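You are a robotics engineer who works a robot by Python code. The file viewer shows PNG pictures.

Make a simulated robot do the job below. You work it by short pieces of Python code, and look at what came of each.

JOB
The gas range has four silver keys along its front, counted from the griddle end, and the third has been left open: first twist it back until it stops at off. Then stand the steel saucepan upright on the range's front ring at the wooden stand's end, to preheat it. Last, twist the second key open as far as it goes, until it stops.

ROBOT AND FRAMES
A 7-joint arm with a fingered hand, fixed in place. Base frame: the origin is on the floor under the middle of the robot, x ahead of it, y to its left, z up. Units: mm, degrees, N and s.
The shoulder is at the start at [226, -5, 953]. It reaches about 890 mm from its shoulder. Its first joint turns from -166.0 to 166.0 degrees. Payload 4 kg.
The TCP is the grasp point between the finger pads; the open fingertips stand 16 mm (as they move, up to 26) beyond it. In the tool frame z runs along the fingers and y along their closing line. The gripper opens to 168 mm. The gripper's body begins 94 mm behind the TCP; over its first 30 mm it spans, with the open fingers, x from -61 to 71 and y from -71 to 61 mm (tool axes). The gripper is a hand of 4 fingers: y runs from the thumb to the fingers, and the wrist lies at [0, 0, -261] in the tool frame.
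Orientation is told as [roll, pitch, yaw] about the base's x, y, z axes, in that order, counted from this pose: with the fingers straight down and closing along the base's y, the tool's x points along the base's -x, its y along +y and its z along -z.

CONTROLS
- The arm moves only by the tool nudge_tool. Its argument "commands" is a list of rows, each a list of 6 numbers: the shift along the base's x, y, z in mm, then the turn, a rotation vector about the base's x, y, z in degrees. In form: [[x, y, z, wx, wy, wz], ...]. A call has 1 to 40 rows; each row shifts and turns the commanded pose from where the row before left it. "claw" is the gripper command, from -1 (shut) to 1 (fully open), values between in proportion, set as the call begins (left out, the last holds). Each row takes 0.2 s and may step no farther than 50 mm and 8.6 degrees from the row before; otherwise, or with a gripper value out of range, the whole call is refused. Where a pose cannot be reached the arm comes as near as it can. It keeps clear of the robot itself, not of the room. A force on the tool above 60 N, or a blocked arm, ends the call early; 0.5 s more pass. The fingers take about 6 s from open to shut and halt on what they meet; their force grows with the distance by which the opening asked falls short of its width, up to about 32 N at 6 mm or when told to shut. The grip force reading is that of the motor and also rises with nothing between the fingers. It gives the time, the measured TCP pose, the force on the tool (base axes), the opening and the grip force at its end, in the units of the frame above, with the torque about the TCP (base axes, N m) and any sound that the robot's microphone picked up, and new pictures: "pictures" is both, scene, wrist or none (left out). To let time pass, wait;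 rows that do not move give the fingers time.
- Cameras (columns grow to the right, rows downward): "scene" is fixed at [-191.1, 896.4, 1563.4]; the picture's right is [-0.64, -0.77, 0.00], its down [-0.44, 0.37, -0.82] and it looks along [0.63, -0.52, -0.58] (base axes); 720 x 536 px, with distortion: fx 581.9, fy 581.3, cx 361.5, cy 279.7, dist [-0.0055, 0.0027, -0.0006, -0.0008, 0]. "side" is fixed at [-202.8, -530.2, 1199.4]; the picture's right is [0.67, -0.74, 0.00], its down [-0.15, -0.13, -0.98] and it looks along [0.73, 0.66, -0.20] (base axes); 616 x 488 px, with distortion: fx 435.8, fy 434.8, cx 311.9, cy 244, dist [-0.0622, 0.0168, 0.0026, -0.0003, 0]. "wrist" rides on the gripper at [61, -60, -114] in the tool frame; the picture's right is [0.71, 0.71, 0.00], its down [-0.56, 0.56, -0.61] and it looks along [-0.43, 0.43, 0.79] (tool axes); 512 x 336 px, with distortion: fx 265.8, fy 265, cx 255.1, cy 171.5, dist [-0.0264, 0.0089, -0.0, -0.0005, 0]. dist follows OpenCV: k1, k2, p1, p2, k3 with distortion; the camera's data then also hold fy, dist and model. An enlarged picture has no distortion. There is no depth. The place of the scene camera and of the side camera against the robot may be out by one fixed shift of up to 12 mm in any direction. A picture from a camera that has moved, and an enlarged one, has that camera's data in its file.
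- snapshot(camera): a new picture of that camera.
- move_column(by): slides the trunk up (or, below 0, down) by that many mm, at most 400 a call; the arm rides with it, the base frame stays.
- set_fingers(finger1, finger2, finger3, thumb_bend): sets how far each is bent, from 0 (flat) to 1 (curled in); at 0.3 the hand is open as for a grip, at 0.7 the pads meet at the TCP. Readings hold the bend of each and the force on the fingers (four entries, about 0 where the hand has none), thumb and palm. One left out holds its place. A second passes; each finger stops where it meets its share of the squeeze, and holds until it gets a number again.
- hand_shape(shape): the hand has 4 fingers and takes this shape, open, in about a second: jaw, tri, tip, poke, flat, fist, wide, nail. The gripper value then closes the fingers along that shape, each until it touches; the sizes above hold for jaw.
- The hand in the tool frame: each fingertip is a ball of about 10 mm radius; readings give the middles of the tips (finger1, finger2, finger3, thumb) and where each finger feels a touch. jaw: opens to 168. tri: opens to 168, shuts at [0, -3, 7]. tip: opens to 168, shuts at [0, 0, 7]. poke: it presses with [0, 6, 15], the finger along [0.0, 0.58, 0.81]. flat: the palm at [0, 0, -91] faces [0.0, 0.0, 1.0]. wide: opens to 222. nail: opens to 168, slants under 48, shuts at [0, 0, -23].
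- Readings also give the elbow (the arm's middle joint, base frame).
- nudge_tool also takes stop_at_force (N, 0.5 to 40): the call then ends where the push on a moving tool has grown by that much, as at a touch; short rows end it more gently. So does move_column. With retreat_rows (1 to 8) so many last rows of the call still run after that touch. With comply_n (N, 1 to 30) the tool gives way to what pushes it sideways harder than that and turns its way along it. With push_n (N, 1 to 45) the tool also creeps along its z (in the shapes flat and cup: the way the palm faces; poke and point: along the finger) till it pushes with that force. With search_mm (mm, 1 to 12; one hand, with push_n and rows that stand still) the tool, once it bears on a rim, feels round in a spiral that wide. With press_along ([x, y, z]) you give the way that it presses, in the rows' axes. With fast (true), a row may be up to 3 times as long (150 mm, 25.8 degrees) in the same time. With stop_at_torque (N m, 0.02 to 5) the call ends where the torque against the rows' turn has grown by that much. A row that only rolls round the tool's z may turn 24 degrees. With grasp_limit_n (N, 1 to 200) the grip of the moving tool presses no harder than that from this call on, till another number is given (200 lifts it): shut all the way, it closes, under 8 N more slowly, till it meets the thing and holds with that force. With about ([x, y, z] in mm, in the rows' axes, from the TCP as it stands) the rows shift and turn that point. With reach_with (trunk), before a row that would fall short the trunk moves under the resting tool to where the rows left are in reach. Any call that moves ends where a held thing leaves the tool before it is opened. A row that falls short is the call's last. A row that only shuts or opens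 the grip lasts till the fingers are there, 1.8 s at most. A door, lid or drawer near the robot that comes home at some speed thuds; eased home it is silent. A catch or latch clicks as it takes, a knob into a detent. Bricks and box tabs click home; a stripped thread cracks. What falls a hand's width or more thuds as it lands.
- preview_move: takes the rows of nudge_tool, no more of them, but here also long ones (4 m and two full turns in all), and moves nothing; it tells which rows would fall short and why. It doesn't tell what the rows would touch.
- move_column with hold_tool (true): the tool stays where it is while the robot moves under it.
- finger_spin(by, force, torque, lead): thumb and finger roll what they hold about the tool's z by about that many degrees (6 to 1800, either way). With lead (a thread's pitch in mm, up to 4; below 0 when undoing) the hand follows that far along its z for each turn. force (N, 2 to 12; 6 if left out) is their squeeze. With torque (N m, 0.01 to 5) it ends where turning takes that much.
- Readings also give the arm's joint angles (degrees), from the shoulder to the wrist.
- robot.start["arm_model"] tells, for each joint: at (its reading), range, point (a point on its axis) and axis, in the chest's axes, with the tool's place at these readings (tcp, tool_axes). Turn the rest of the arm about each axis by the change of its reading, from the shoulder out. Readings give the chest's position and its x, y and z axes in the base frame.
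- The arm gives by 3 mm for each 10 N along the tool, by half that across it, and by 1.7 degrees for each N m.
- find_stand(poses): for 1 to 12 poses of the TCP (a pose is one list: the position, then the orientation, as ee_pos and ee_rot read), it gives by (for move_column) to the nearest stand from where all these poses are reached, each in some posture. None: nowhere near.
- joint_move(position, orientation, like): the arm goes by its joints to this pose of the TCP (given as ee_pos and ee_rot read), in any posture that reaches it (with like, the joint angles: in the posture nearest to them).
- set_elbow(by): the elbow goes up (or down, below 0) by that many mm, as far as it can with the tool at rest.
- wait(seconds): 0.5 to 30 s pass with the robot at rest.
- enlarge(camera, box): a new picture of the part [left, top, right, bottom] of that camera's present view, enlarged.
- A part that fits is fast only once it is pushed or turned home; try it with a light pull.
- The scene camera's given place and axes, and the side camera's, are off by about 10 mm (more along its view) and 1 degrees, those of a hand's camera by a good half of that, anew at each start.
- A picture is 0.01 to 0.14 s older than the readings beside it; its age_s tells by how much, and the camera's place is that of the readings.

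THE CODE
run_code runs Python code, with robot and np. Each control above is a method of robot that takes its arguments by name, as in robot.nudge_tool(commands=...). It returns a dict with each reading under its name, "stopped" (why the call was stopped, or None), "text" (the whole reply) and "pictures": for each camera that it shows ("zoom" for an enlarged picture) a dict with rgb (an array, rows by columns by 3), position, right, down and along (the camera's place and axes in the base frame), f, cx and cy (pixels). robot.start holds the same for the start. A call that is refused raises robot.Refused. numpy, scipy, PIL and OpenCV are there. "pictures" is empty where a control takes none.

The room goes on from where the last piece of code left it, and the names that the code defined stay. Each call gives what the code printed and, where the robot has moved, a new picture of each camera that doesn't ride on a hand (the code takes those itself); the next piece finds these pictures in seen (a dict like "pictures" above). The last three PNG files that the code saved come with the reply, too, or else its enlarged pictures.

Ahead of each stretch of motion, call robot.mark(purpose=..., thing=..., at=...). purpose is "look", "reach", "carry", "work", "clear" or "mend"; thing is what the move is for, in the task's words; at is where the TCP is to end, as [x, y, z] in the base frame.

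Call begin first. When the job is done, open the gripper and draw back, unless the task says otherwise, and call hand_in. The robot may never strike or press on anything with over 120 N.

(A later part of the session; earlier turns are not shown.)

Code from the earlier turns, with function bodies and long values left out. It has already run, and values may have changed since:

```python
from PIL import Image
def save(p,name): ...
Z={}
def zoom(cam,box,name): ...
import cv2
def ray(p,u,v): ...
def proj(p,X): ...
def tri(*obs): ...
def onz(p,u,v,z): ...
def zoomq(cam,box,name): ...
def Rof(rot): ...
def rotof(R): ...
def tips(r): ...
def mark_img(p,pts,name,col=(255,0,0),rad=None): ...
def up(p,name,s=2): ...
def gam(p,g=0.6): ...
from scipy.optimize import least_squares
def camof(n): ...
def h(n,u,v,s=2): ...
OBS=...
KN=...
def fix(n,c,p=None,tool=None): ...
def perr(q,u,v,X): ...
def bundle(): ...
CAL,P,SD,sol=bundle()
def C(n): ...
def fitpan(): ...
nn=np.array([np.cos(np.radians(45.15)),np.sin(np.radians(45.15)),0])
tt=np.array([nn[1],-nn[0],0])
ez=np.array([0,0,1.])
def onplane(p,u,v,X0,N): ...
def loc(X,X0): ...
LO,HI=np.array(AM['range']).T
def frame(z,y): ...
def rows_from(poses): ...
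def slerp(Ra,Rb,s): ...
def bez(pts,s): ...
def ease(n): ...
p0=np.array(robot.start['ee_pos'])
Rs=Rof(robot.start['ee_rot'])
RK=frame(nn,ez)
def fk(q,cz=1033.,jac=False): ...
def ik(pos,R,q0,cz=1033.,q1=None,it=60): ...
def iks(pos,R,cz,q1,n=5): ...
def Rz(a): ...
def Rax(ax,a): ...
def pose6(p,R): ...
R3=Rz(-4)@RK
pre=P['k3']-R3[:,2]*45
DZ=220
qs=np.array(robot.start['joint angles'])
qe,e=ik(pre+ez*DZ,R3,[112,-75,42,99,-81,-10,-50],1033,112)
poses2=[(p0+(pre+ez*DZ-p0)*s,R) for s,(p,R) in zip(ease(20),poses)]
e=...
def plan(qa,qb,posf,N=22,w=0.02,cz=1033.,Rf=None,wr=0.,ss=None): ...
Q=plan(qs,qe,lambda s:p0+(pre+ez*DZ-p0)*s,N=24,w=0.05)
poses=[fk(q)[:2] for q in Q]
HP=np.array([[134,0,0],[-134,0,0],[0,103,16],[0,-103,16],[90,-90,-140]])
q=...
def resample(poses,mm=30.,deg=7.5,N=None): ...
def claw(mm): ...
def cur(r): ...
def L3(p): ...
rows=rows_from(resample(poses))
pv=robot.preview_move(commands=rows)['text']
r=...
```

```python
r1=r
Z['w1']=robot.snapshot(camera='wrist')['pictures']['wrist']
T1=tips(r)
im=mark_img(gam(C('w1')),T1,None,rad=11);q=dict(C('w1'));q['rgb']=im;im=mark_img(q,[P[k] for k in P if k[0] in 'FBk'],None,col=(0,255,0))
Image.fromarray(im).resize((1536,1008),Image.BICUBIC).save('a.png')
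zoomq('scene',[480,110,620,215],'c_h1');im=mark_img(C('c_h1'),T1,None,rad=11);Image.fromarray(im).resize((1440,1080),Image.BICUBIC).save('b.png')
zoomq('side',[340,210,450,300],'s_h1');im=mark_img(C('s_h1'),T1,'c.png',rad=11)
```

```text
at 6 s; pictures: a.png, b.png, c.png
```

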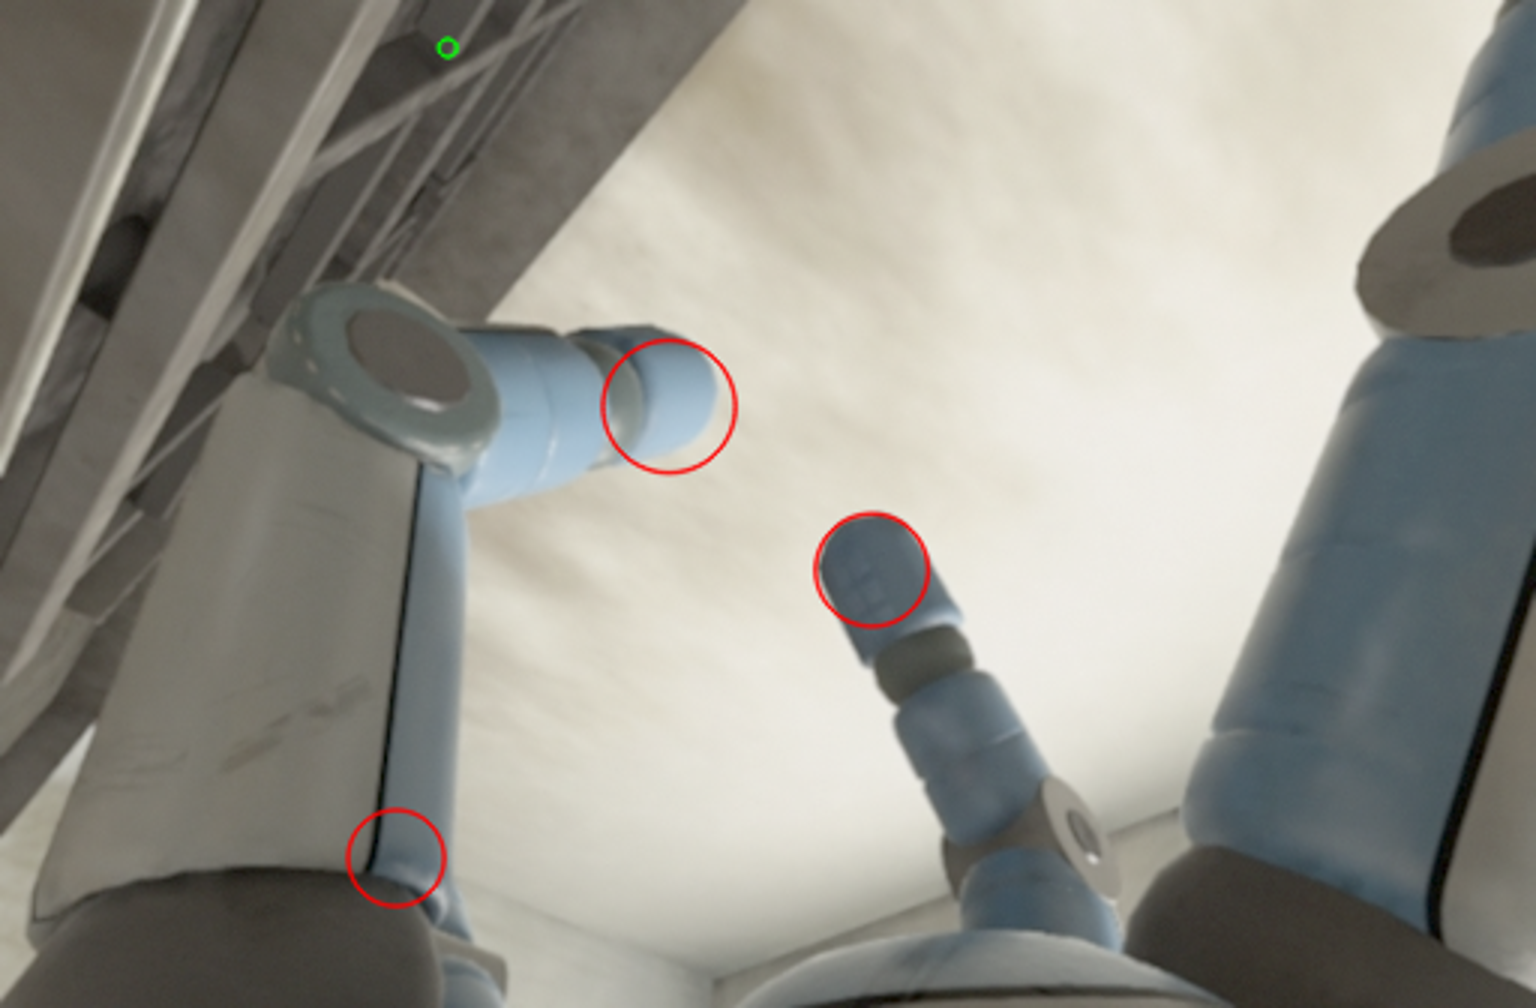

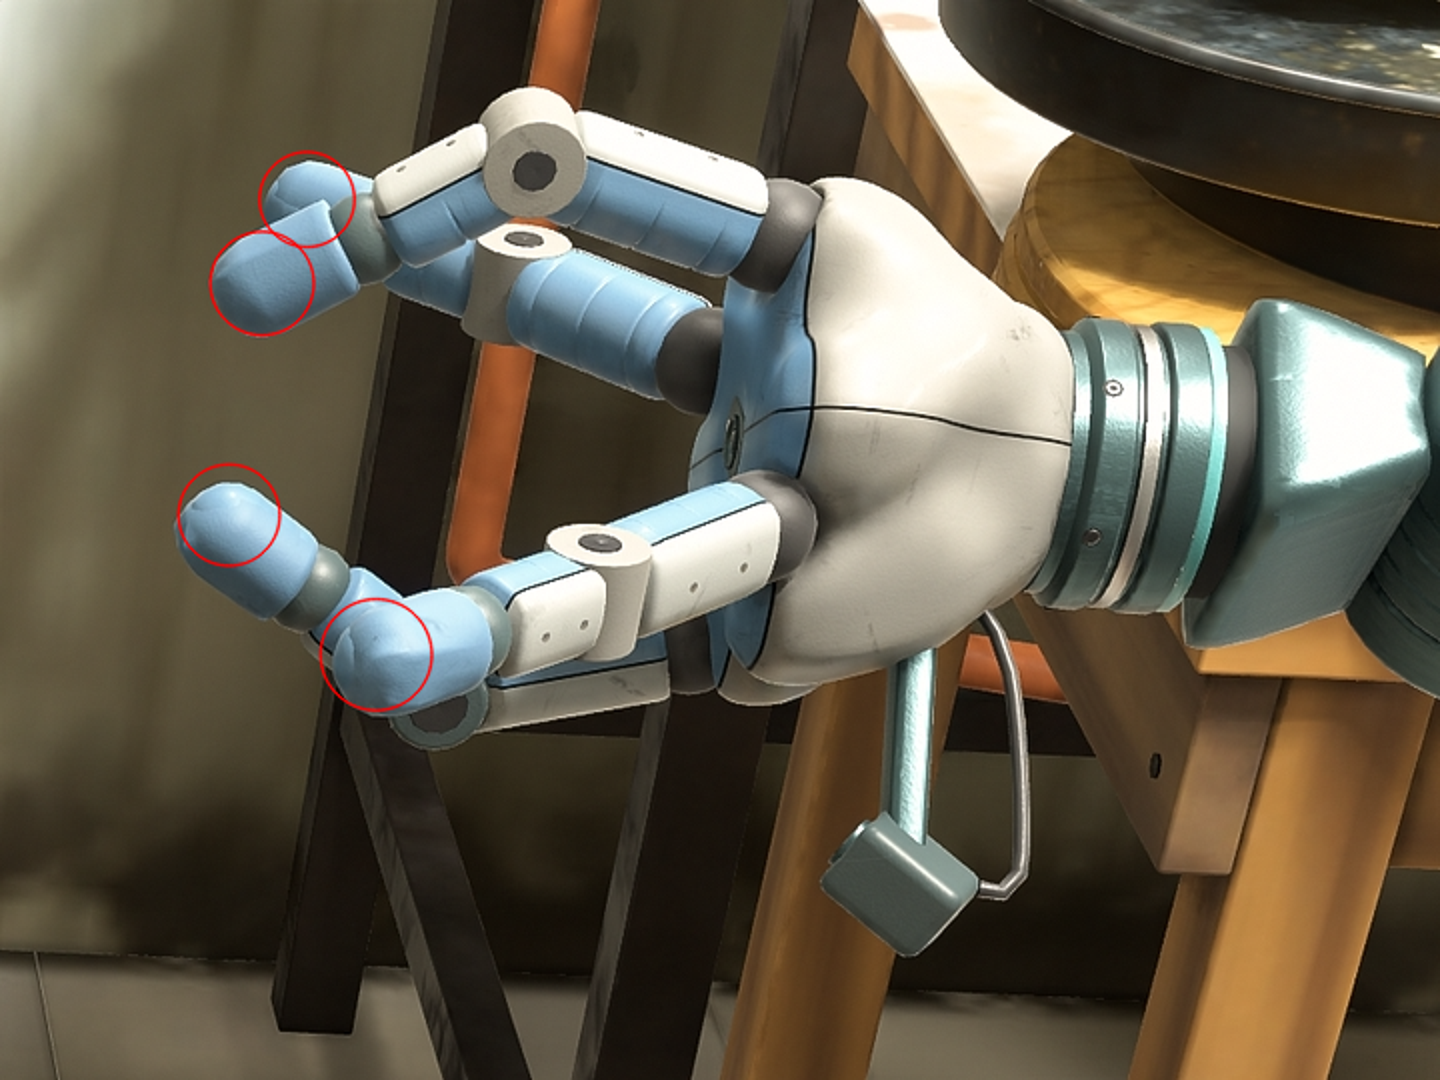

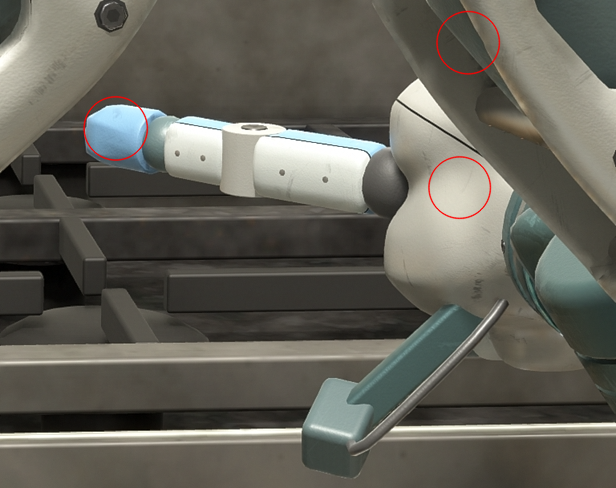

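```python
KN+=[(*h('c_h1',262,283),T1[1],1.5),(*h('c_h1',226,528),T1[3],1.5),(*h('c_h1',384,662),T1[0],2),(*h('c_h1',312,207),T1[2],2),('s_h1',114,133,T1[0],2),
     (*h('w1',873,569,3),T1[1],1),(*h('w1',656,391,3),T1[3],1)]
r=robot.move_column(by=-221);print(r['text'])
r2=r;T2=tips(r)
Z['w2']=robot.snapshot(camera='wrist')['pictures']['wrist']
def ov(n,T,pts,name,s=2,rad=10):
    q=gam(C(n),0.8);q['rgb']=mark_img(q,T,None,rad=rad);im=mark_img(q,pts,None,col=(0,255,0))
    Image.fromarray(im).resize((im.shape[1]*s,im.shape[0]*s),Image.BICUBIC).save(name)
def zoomat(cam,X,hw,name):
    base={'scene':'c0','side':'s0'}.get(cam)
    if base is None: Z['wtmp']=robot.snapshot(camera='wrist')['pictures']['wrist'];base='wtmp'
    H,W=Z[base]['rgb'].shape[:2];u,v=proj(C(base),X)[0];hh=hw*H/W
    u=np.clip(u,hw,W-hw);v=np.clip(v,hh,H-hh)
    return zoomq(cam,[int(u-hw),int(v-hh),int(u+hw),int(v+hh)],name)
ov('w2',T2,[P[k] for k in P if k[0]=='k'],'a.png',3)
zoomat('wrist',P['k3']-nn*15,70,'w_2z');ov('w_2z',T2,[P['k3']],'b.png',2)
zoomat('scene',P['k3']-nn*25,40,'c_2z');ov('c_2z',T2,[P['k3']],'c.png',2)
```

```text
clock: 9.1
ee_pos: [539.7, -142.5, 823.4]
ee_rot: [90.0, -0.1, -48.5]
force: [0.0, 0.0, -0.5]
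wrist_torque: [0.02, 0.02, 0.01]
opening: 33.8
grip_force: 0.0
shape: tip
bend: [0.04, 0.62, 0.04, 0.62]
finger forces: [0.0, 0.0, 0.0, 0.0, 0.1, 0.1]
fingertips: [[125.2, -0.2, -12.5], [-0.2, 26.6, 7.3], [-124.8, 0.2, -13.0], [0.5, -25.5, 6.7]]
joint angles: [104.0, -66.7, 41.2, 105.0, -83.8, -9.3, -55.7]
elbow: [179.3, -283.2, 989.5]
trunk travel left (down, up): [-296.0, 294.0]
chest position: [-1.1, 0.5, 811.8]
chest axes: [[1.0, 0.0, 0.0], [0.0, 1.0, 0.0001], [0.0, -0.0001, 1.0]]
at 9 s; pictures: scene, side, a.png, b.png, c.png
```

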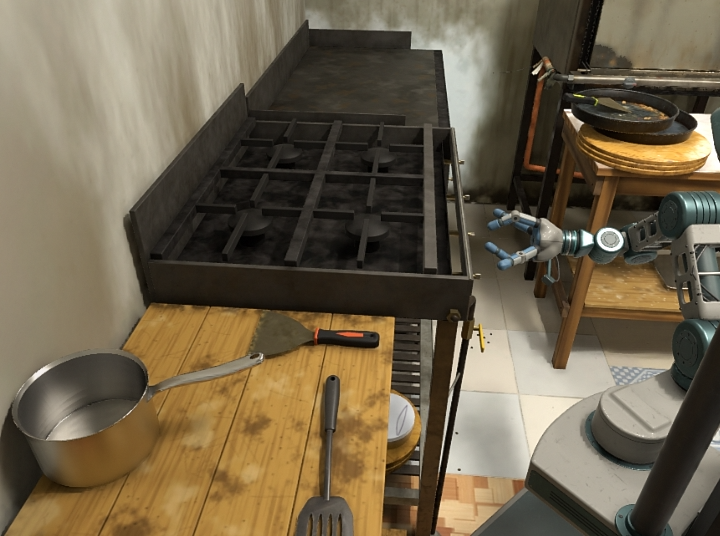

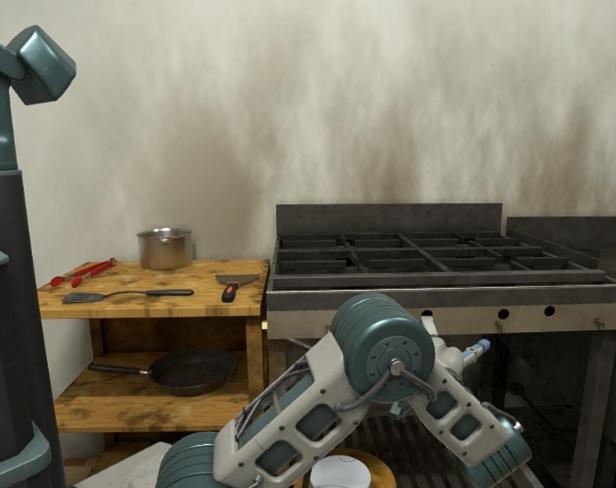

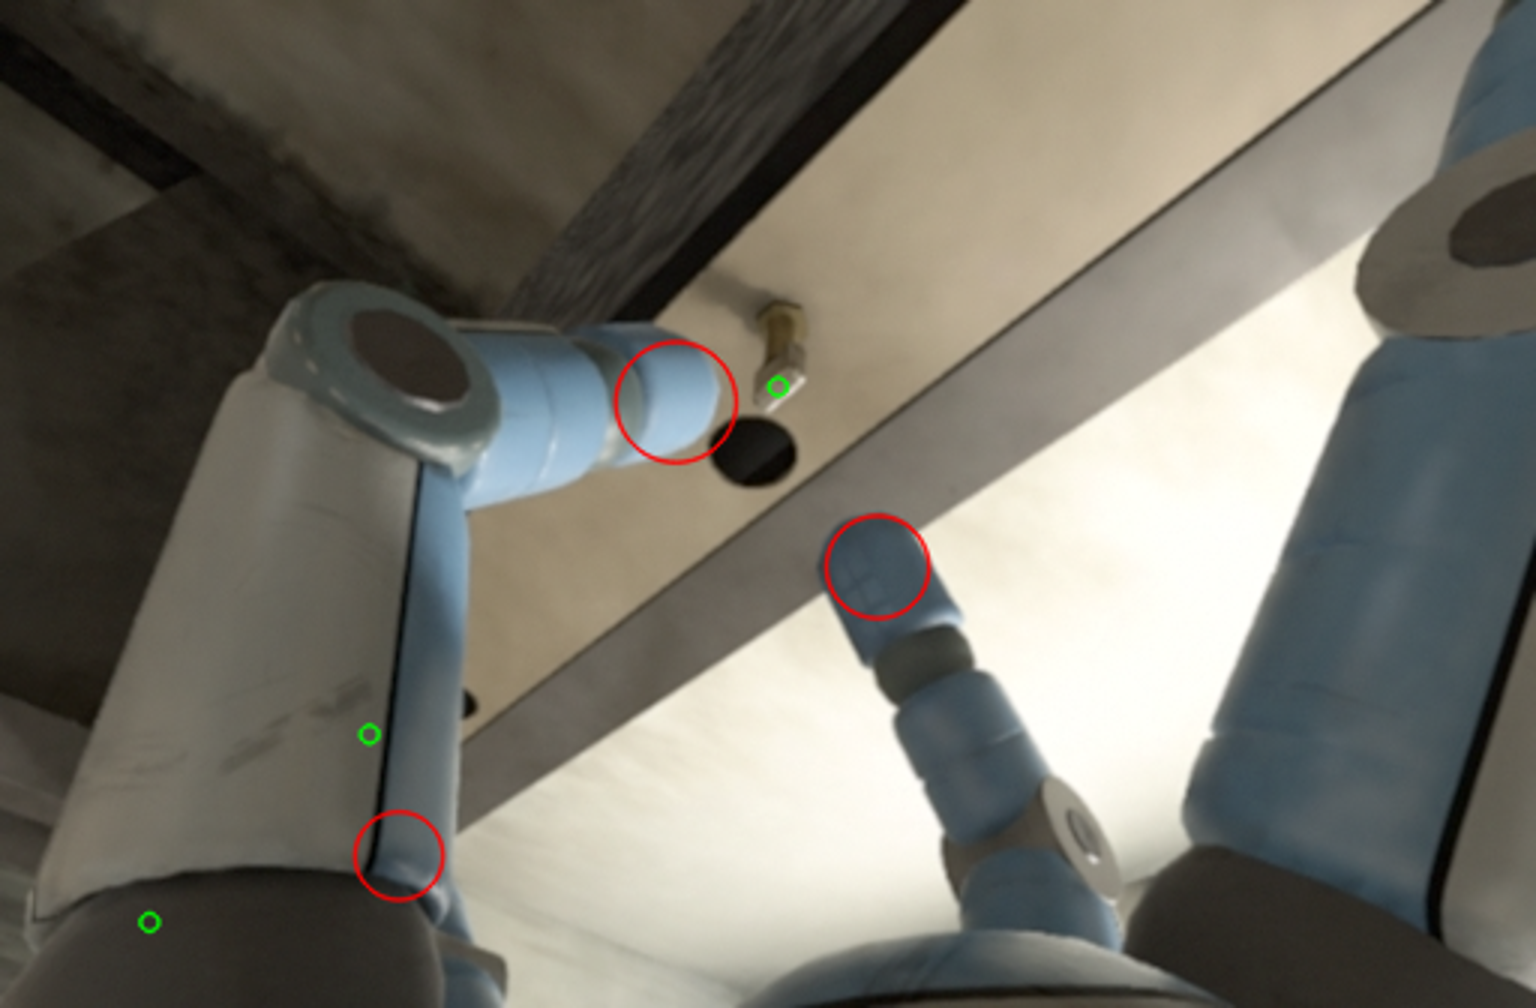

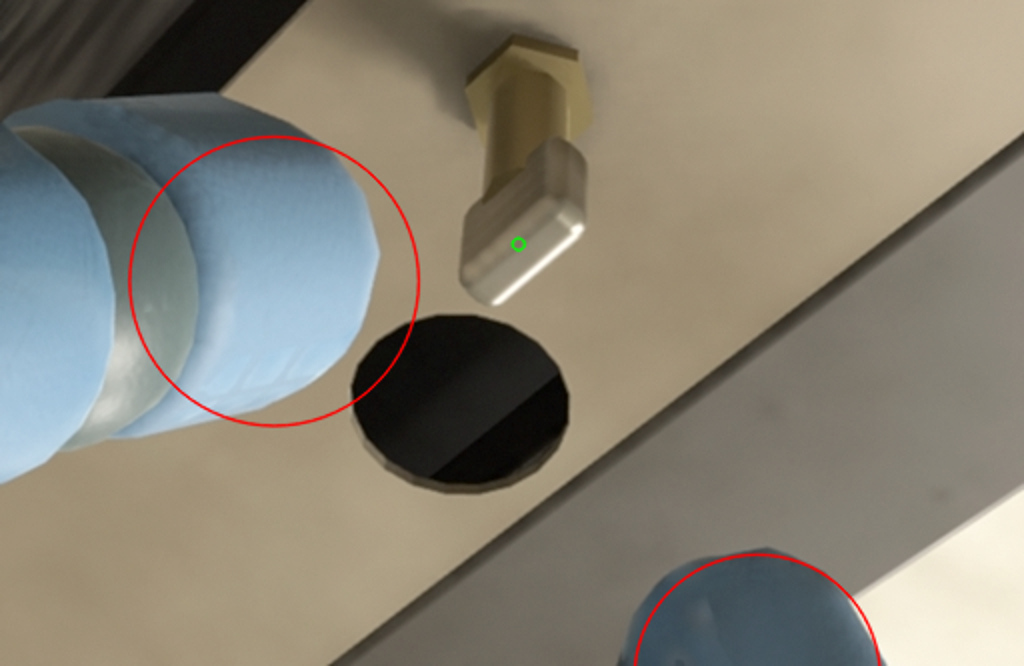

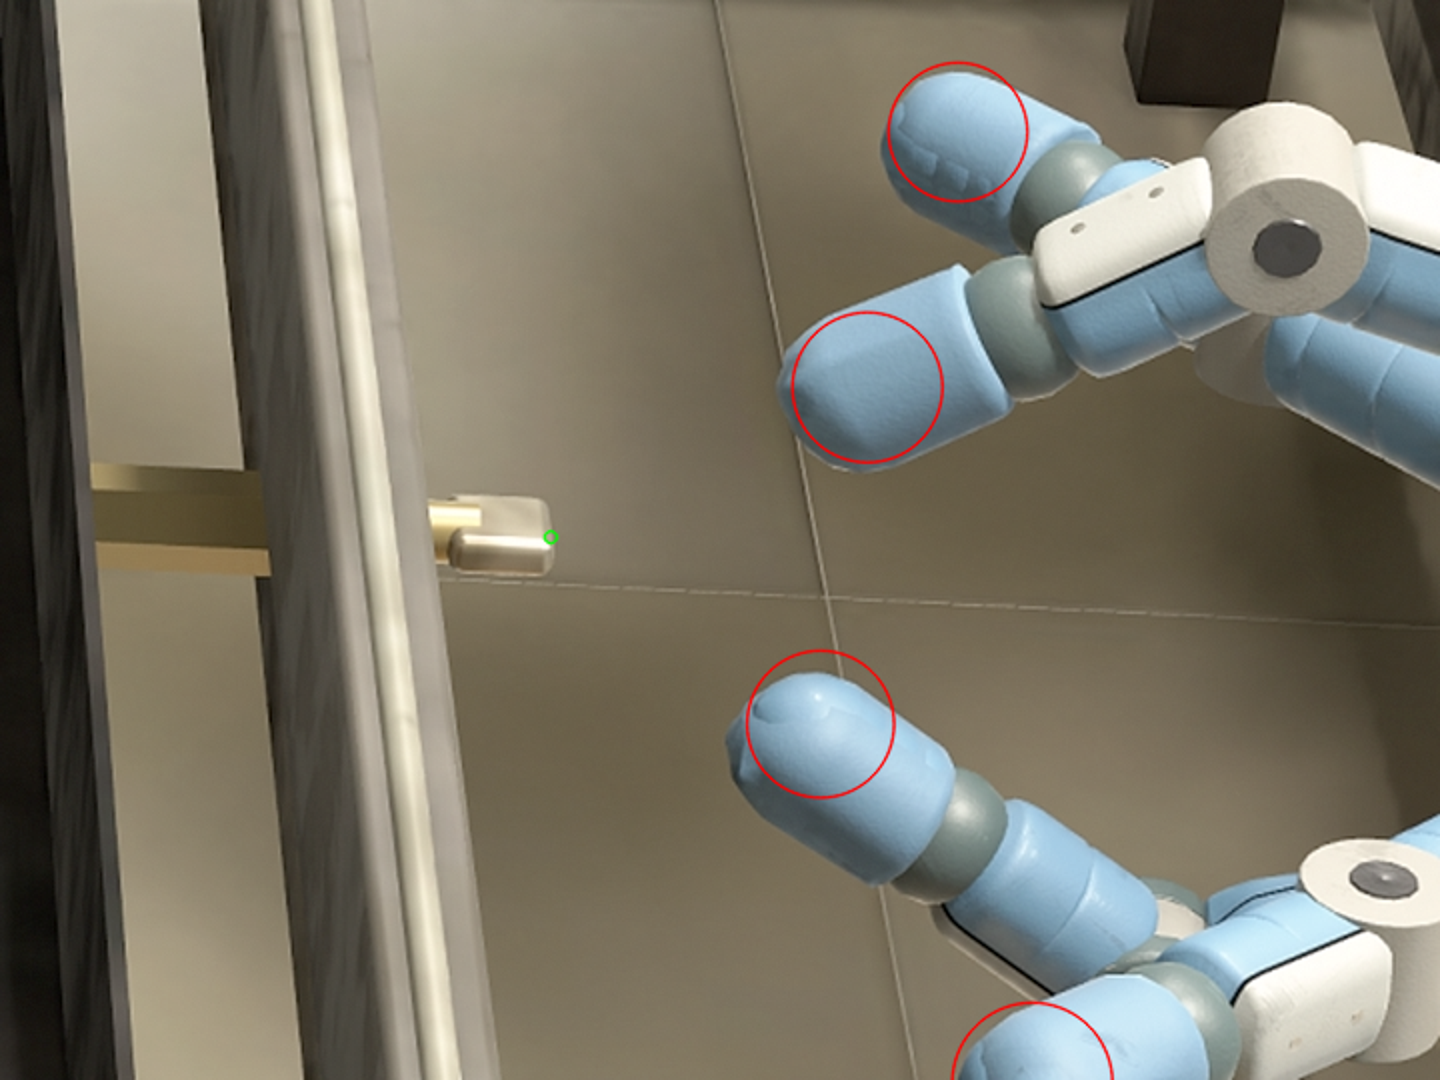

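```python
OBS['k3'].append(h('w_2z',528,252))
KN+=[(*h('c_2z',862,392),T2[1],1.2),(*h('c_2z',812,748),T2[3],1.5),(*h('c_2z',955,145),T2[2],2)]
CAL,P,SD,sol=bundle()
for k in ['k1','k2','k3','k4','Ff','Fb','Fg','Fs']: print(k,P[k],SD[k],[np.round(perr(fix(n,CAL),u,v,P[k]),1).tolist() for n,u,v in OBS[k]])
for n,u,v,X,s in KN: print(n,perr(fix(n,CAL),u,v,X))
d=P['k1']-P['k4'];print(np.degrees(np.arctan2(d[1],d[0])))
p,R=cur(r);print((P['k3']-p)@R)
```

```text
cost 34.85571897408934 97
[[4.18, 9.12, 28.6, 0.23, 0.42, -0.19], [2.14, 7.11, 3.38, -0.28, -0.54, 0.1], [-0.86, -0.43, 5.06, 0.48, -0.34, 0.43]]
k1 [ 878.6 -415.4  825.2] [1.8 1.8 0.7] [[-0.0, 0.0], [0.0, -0.0]]
k2 [ 712.1 -249.6  825.2] [1.1 1.  0.6] [[-0.0, 0.2], [-0.0, -0.1]]
k3 [ 574.  -112.3  825.3] [0.7 0.5 0.6] [[-0.1, -0.1], [0.0, 0.0], [-0.0, 0.1]]
k4 [446.5  14.9 825.1] [0.8 0.7 0.6] [[0.0, 0.0], [-0.0, 0.1]]
Ff [671.8 105.8 917.7] [1.1 1.  0.8] [[0.1, 0.3], [-0.4, 0.1], [-0.3, -0.2]]
Fb [714.2 149.8 917.6] [1.3 1.2 0.9] [[-0.1, 0.3], [0.1, -0.1], [0.2, -0.2]]
Fg [715.5 106.4 917.8] [1.2 1.1 0.9] [[0.4, 0.2], [0.2, 0.5], [0.3, -0.4]]
Fs [671.7 149.5 917.8] [1.2 1.1 0.9] [[0.2, -0.1], [0.4, 0.2], [0.3, -0.2]]
s_h [ 0.9 -0.3]
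s_h [ 0.6 -0.1]
s_h [-1.  -1.4]
c_h [-1.3 -0.9]
c_h [ 0.8 -1.4]
c_h [-1.  -2.2]
c_h [ 0.6 -1.5]
w_b [1.4 1.1]
w_b [-0.1  0.9]
w0 [ 0.4 -0.7]
w0 [0.9 0.2]
c_h1 [-0.1 -0.9]
c_h1 [-0.6  1.8]
c_h1 [1.3 0.5]
c_h1 [1.1 1. ]
s_h1 [-0.2  0.5]
w1 [0.8 0.4]
w1 [-1.5 -1.8]
c_2z [-0.5 -0.9]
c_2z [-0.8  1.5]
c_2z [-0.1  0.4]
-44.884014061157295
[-0.1  1.9 45.7]
at 9 s; pictures: none, as the robot has not moved
```

```python
def line(a,b,n): return [(a[0]+(b[0]-a[0])*s,slerp(a[1],b[1],s)) for s in ease(n)]
G3=P['k3']-nn*1.5
rows=rows_from(line(cur(r),(G3,RK),6))
pv=robot.preview_move(commands=rows)['text'];print(pv)
def brief(r):
    print({k:r.get(k) for k in ['clock','stopped','ee_pos','ee_rot','force','wrist_torque','opening','grip_force','finger forces','fingertips','joint angles']})
    for l in r['text'].split('\n'):
        if l.split(':')[0] not in ('clock','ee_pos','ee_rot','force','wrist_torque','opening','grip_force','finger forces','fingertips','joint angles','shape','elbow','chest axes','trunk travel left (down, up)'):print('  ',l)
if pv.startswith('every'):
    robot.mark(purpose='reach',thing='third key',at=L3(G3))
    r=robot.nudge_tool(commands=rows,claw=claw(18));brief(r)
    p,R=cur(r);off=(G3-p)@R;print(off)
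    if np.abs(off).max()<1.3:
        r=robot.nudge_tool(commands=[[0]*6],claw=-1);brief(r)
zoomat('wrist',P['k3'],70,'w_3z');ov('w_3z',tips(r),[P['k3']],'b.png',2)
zoomat('scene',P['k3']-nn*15,40,'c_3z');ov('c_3z',tips(r),[P['k3']],'c.png',1)
```

```text
every row is in reach
fingertips at the last pose, as now bent (base frame): [[476.0, -33.0, 825.0], [578.0, -108.0, 852.0], [652.0, -210.0, 825.0], [578.0, -108.0, 799.0]]
{'clock': 10.7, 'stopped': None, 'ee_pos': [572.6, -112.6, 824.9], 'ee_rot': [90.1, -0.1, -45.0], 'force': [-1.0, -0.7, 1.0], 'wrist_torque': [-0.04, -0.01, 0.03], 'opening': 17.6, 'grip_force': 0.0, 'finger forces': [0.0, 0.1, 0.0, 0.0, 0.0, 0.1], 'fingertips': [[123.0, 0.6, -12.9], [0.5, 22.1, 7.8], [-124.7, 0.3, -13.6], [-0.1, -18.4, 7.0]], 'joint angles': [97.3, -65.1, 42.8, 100.4, -82.3, -10.3, -52.6]}
   bend: [0.04, 0.64, 0.04, 0.66]
   joints allow a turn about the tool's z of: [230.0, -140.0]
   chest position: [-1.1, 0.4, 811.8]
[-0.7  0.4 -0.3]
{'clock': 12.0, 'stopped': None, 'ee_pos': [573.0, -112.3, 825.3], 'ee_rot': [90.3, -0.1, -45.0], 'force': [0.3, 0.2, 0.6], 'wrist_torque': [0.0, -0.01, -0.01], 'opening': 4.9, 'grip_force': 32.3, 'finger forces': [0.0, 27.7, 0.0, 0.0, 26.8, 0.0], 'fingertips': [[114.6, 0.5, -4.8], [0.5, 9.9, 5.0], [-114.6, -0.4, -5.0], [0.0, -7.1, 4.3]], 'joint angles': [97.3, -65.2, 42.7, 100.5, -82.3, -10.5, -52.6]}
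   mean force: [0.29, 0.36, -0.04]
   bend: [0.13, 0.7, 0.13, 0.69]
   touch: [-, [-0.5, 4.8, 6.7], -, [-0.1, -2.0, 6.6]]
   joints allow a turn about the tool's z of: [230.0, -140.0]
   chest position: [-1.1, 0.6, 811.8]
at 12 s; pictures: scene, side, b.png, c.png
```

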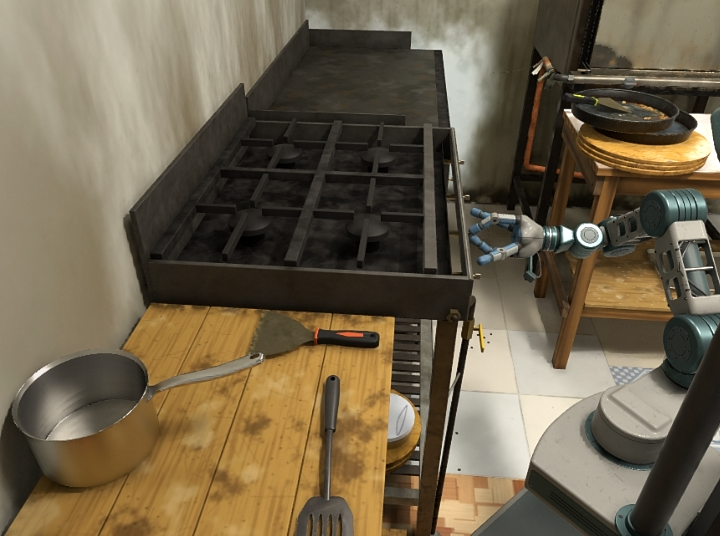

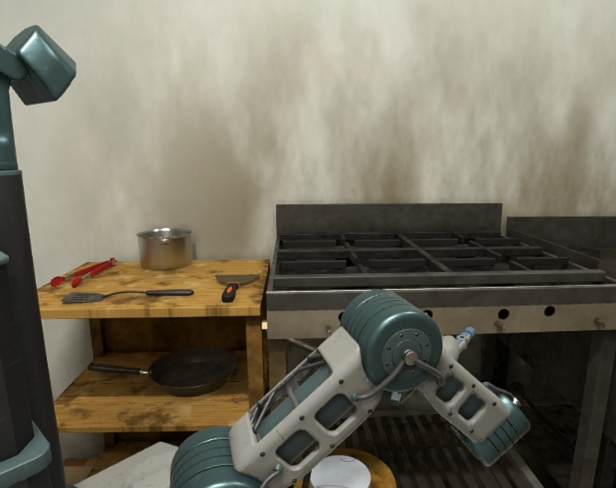

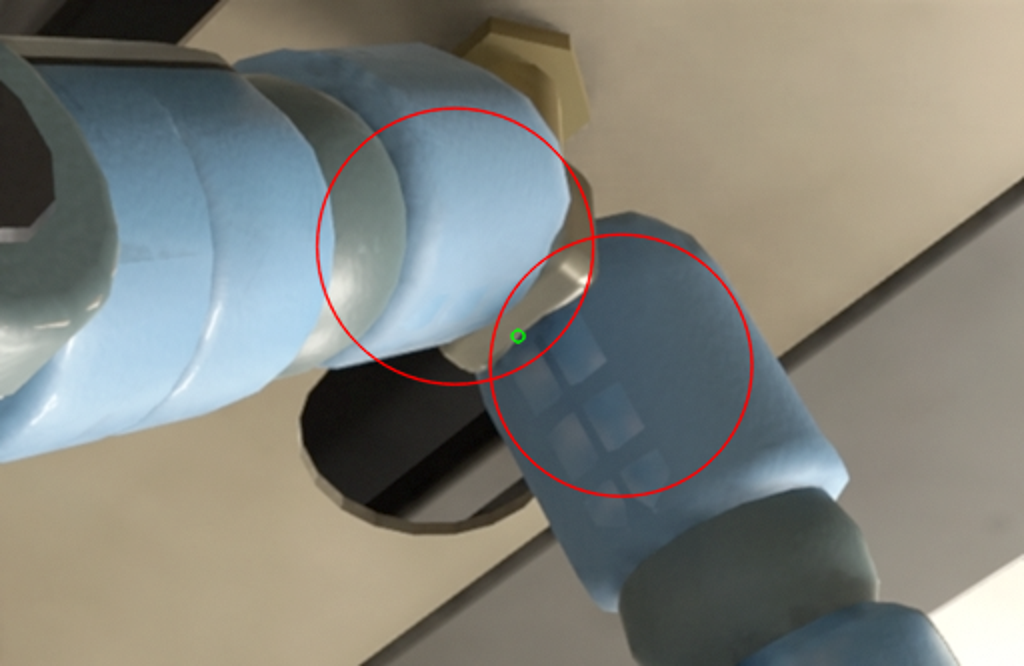

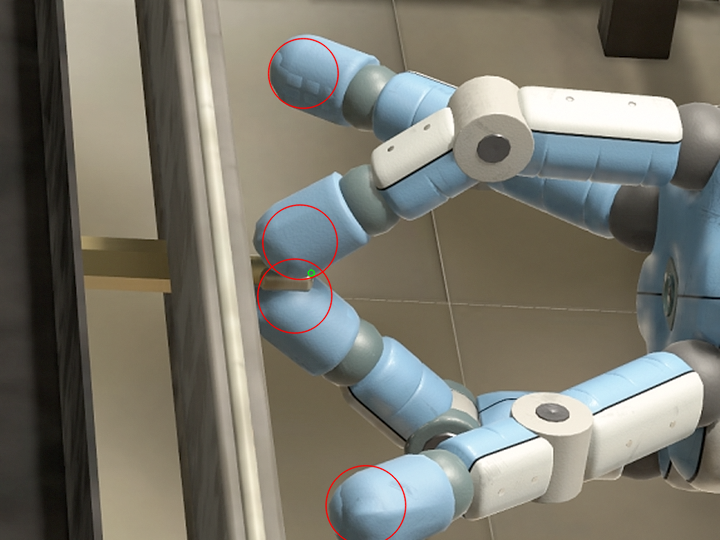

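```python
robot.mark(purpose='work',thing='third key',at=L3(G3))
AX3=np.array([573.0,-112.6,826.1])
def twist(r,A,deg,step,tq):
    n=int(round(abs(deg)/step));p,R=cur(r)
    return robot.nudge_tool(commands=[[0,0,0]+list(map(float,nn*deg/n))]*n,about=L3(A-p),stop_at_torque=tq)
def roll(r):
    y=cur(r)[1][:,1];return round(float(np.degrees(np.arctan2(y@tt,y[2]))),1)
r=twist(r,AX3,24,4,0.25);brief(r);print('roll',roll(r),'tq',np.array(r['wrist_torque'])@nn)
def keylook(k):
    zoomat('wrist',P[k],60,'w_z');up(gam(Z['w_z'],.8),'b.png',2)
    zoomat('scene',P[k]-nn*10,30,'c_z');up(gam(Z['c_z'],.8),'c.png',1)
keylook('k3')
```

```text
{'clock': 13.6, 'stopped': None, 'ee_pos': [572.0, -111.7, 825.8], 'ee_rot': [90.0, 24.1, -45.2], 'force': [-0.1, 0.6, 0.0], 'wrist_torque': [0.01, -0.05, -0.07], 'opening': 4.9, 'grip_force': 32.6, 'finger forces': [0.0, 28.4, 0.0, 0.1, 27.4, 0.1], 'fingertips': [[98.4, -0.1, 4.8], [0.5, 9.9, 5.0], [-98.0, -0.7, 5.5], [0.0, -7.1, 4.3]], 'joint angles': [93.2, -60.3, 40.9, 104.6, -83.0, -10.1, -30.8]}
   bend: [0.27, 0.7, 0.27, 0.69]
   touch: [-, [-0.4, 3.9, 6.0], -, [-0.1, -2.1, 6.4]]
   joints allow a turn about the tool's z of: [200.0, -160.0]
   chest position: [-1.1, 0.6, 811.8]
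roll 24.1 tq -0.028395246265422495
at 14 s; pictures: scene, side, b.png, c.png
```

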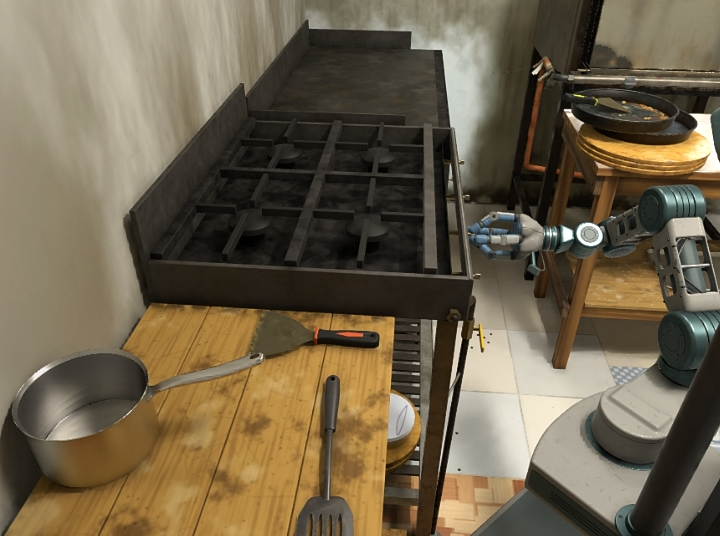

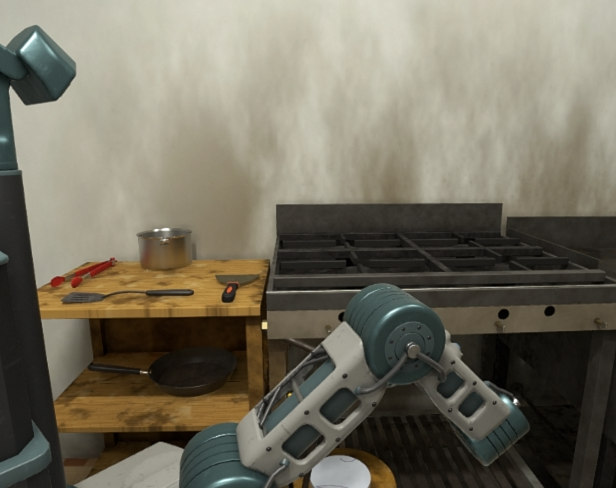

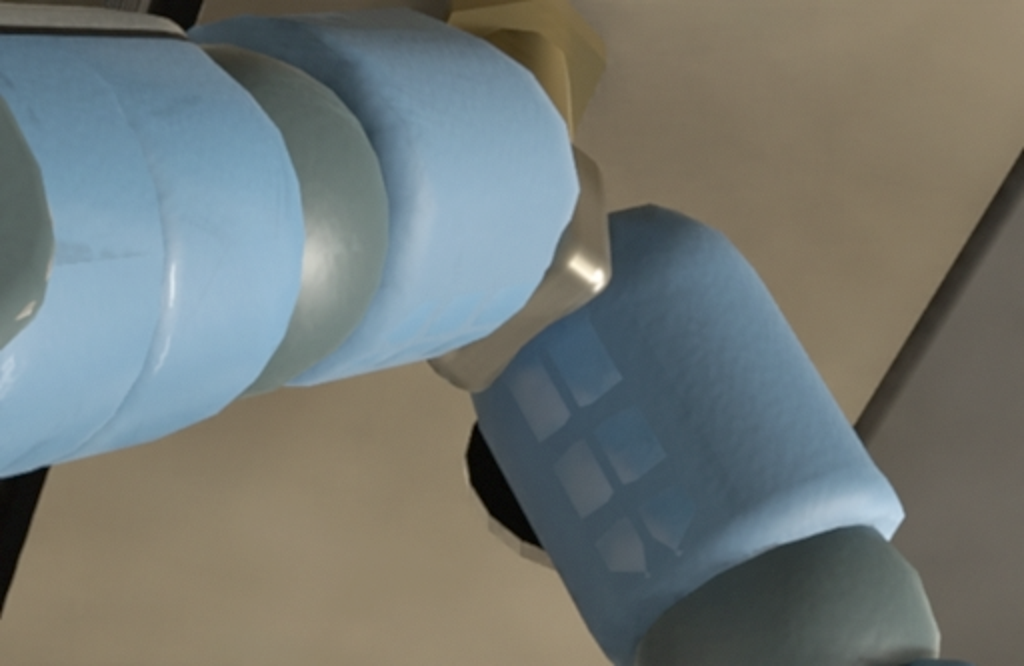

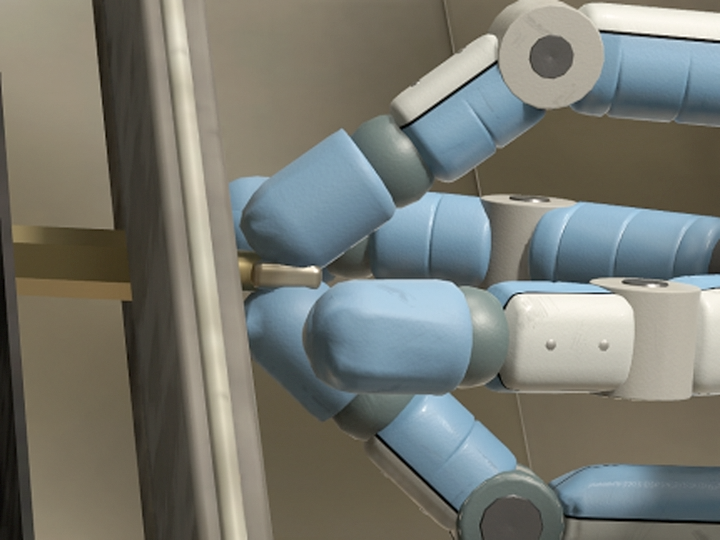

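```python
p,R=cur(r)
steps=[6]*9+[4,4,3,3,3,3,2,2]
r=robot.nudge_tool(commands=[[0,0,0]+list(map(float,nn*s)) for s in steps],about=L3(R[:,1]*0.7),stop_at_torque=0.18)
brief(r);print('roll',roll(r),'tq',np.array(r['wrist_torque'])@nn)
keylook('k3')
```

```text
{'clock': 17.3, 'stopped': None, 'ee_pos': [571.0, -112.7, 826.2], 'ee_rot': [-89.2, 78.0, 135.8], 'force': [1.8, -1.1, 0.3], 'wrist_torque': [-0.11, -0.13, -0.07], 'opening': 5.0, 'grip_force': 31.9, 'finger forces': [0.1, 31.5, 0.0, 0.1, 29.6, 0.0], 'fingertips': [[98.4, -0.1, 4.8], [0.5, 9.9, 5.0], [-98.0, -0.7, 5.5], [0.0, -7.1, 4.3]], 'joint angles': [89.6, -55.7, 39.5, 107.3, -83.8, -9.1, 45.6]}
   bend: [0.27, 0.7, 0.27, 0.69]
   touch: [-, [-0.9, 3.9, 6.8], -, [0.9, -3.2, 5.7]]
   joints allow a turn about the tool's z of: [120.0, -240.0]
   chest position: [-1.0, 0.5, 811.7]
roll 102.0 tq -0.1697420698952785
at 17 s; pictures: scene, side, b.png, c.png
```

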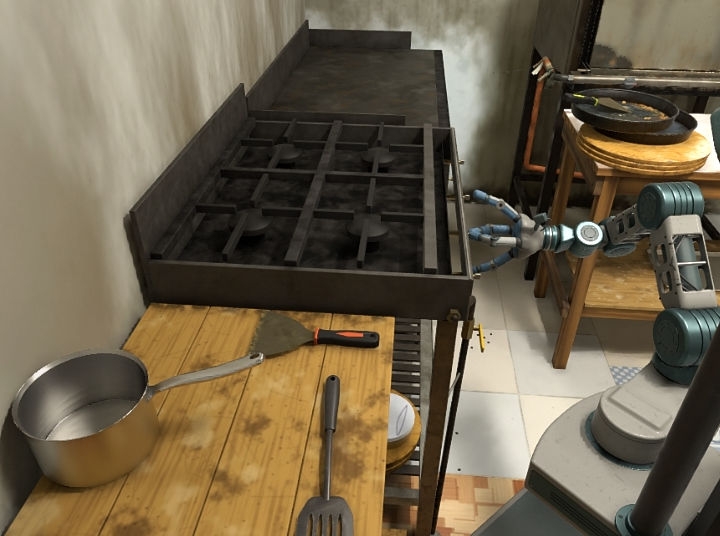

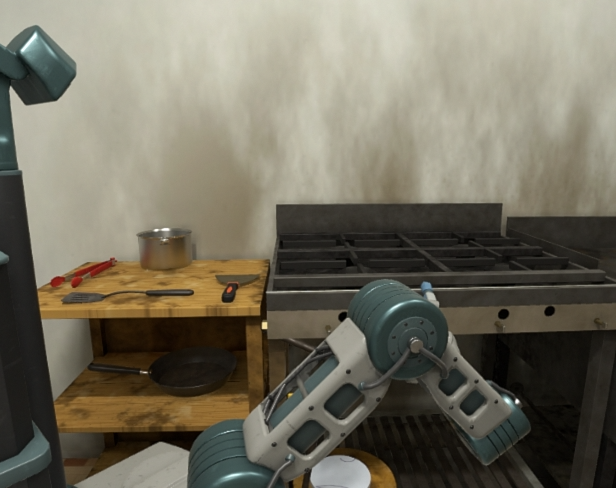

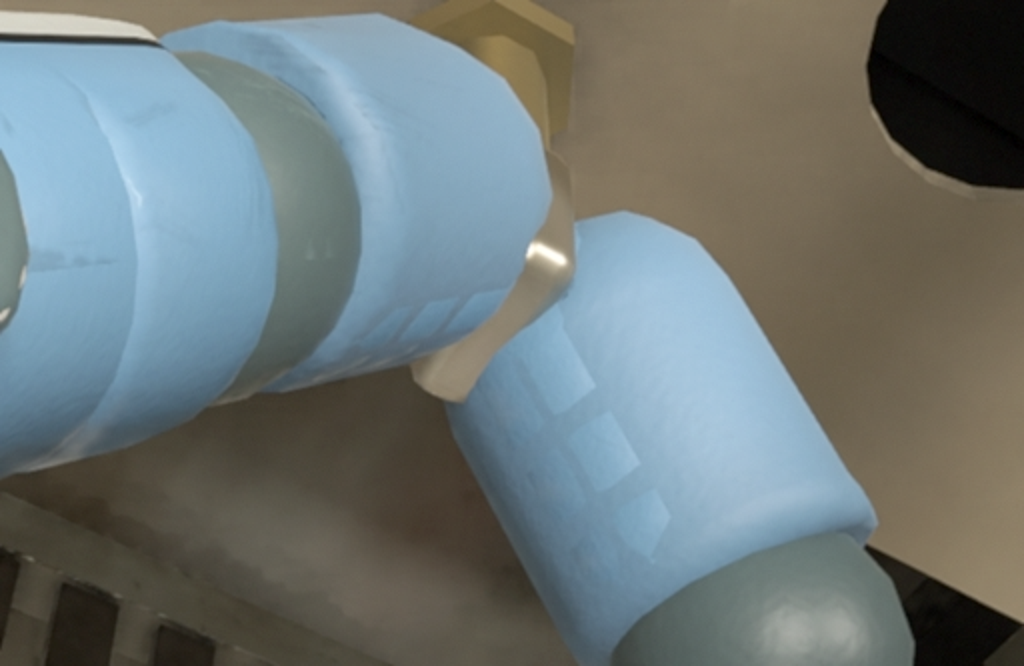

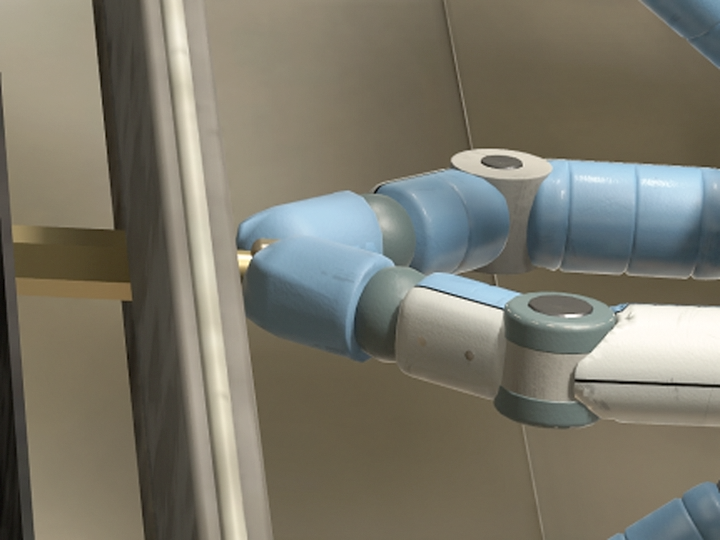

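```python
p,R=cur(r);tgt=(p-nn*40,Rz(-3.5)@R)
rows=[[0]*6]+rows_from(line((p,R),tgt,4))
pv=robot.preview_move(commands=rows)['text'];print(pv)
if pv.startswith('every'):
    robot.mark(purpose='clear',thing='third key',at=L3(tgt[0]))
    r=robot.nudge_tool(commands=rows,claw=claw(34));brief(r)
def keyov(n,k,ang,name,s=2):
    q=gam(C(n),.8);im=cv2.resize(q['rgb'],None,fx=s,fy=s,interpolation=cv2.INTER_CUBIC)
    a=Rax(nn,ang)@ez;b=np.cross(nn,a)
    uv=(proj(q,[P[k]+a*7.5*i+b*3*j for i,j in((1,1),(1,-1),(-1,-1),(-1,1))])+.5)*s-.5
    cv2.polylines(im,[np.round(uv*16).astype(np.int32)],True,(255,0,0),1,cv2.LINE_AA,4);Image.fromarray(im).save(name)
keylook('k3');keyov('w_z','k3',0,'b.png');keyov('c_z','k3',0,'c.png',1)
```

```text
every row is in reach
fingertips at the last pose, as now bent (base frame): [[562.0, -152.0, 922.0], [555.0, -145.0, 824.0], [534.0, -122.0, 730.0], [543.0, -131.0, 828.0]]
{'clock': 19.6, 'stopped': None, 'ee_pos': [544.2, -140.5, 825.7], 'ee_rot': [-89.0, 77.8, 132.6], 'force': [0.7, 0.6, 0.7], 'wrist_torque': [0.04, -0.03, -0.03], 'opening': 34.4, 'grip_force': 0.1, 'finger forces': [0.0, 0.0, 0.0, 0.0, 0.0, 0.1], 'fingertips': [[124.0, 0.0, -12.7], [-0.5, 26.4, 7.0], [-123.4, -0.4, -11.8], [0.1, -25.4, 6.0]], 'joint angles': [99.9, -62.4, 39.3, 107.9, -83.8, -9.1, 45.5]}
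   bend: [0.05, 0.62, 0.05, 0.62]
   joints allow a turn about the tool's z of: [120.0, -170.0]
   chest position: [-1.0, 0.6, 812.0]
at 20 s; pictures: scene, side, b.png, c.png
```

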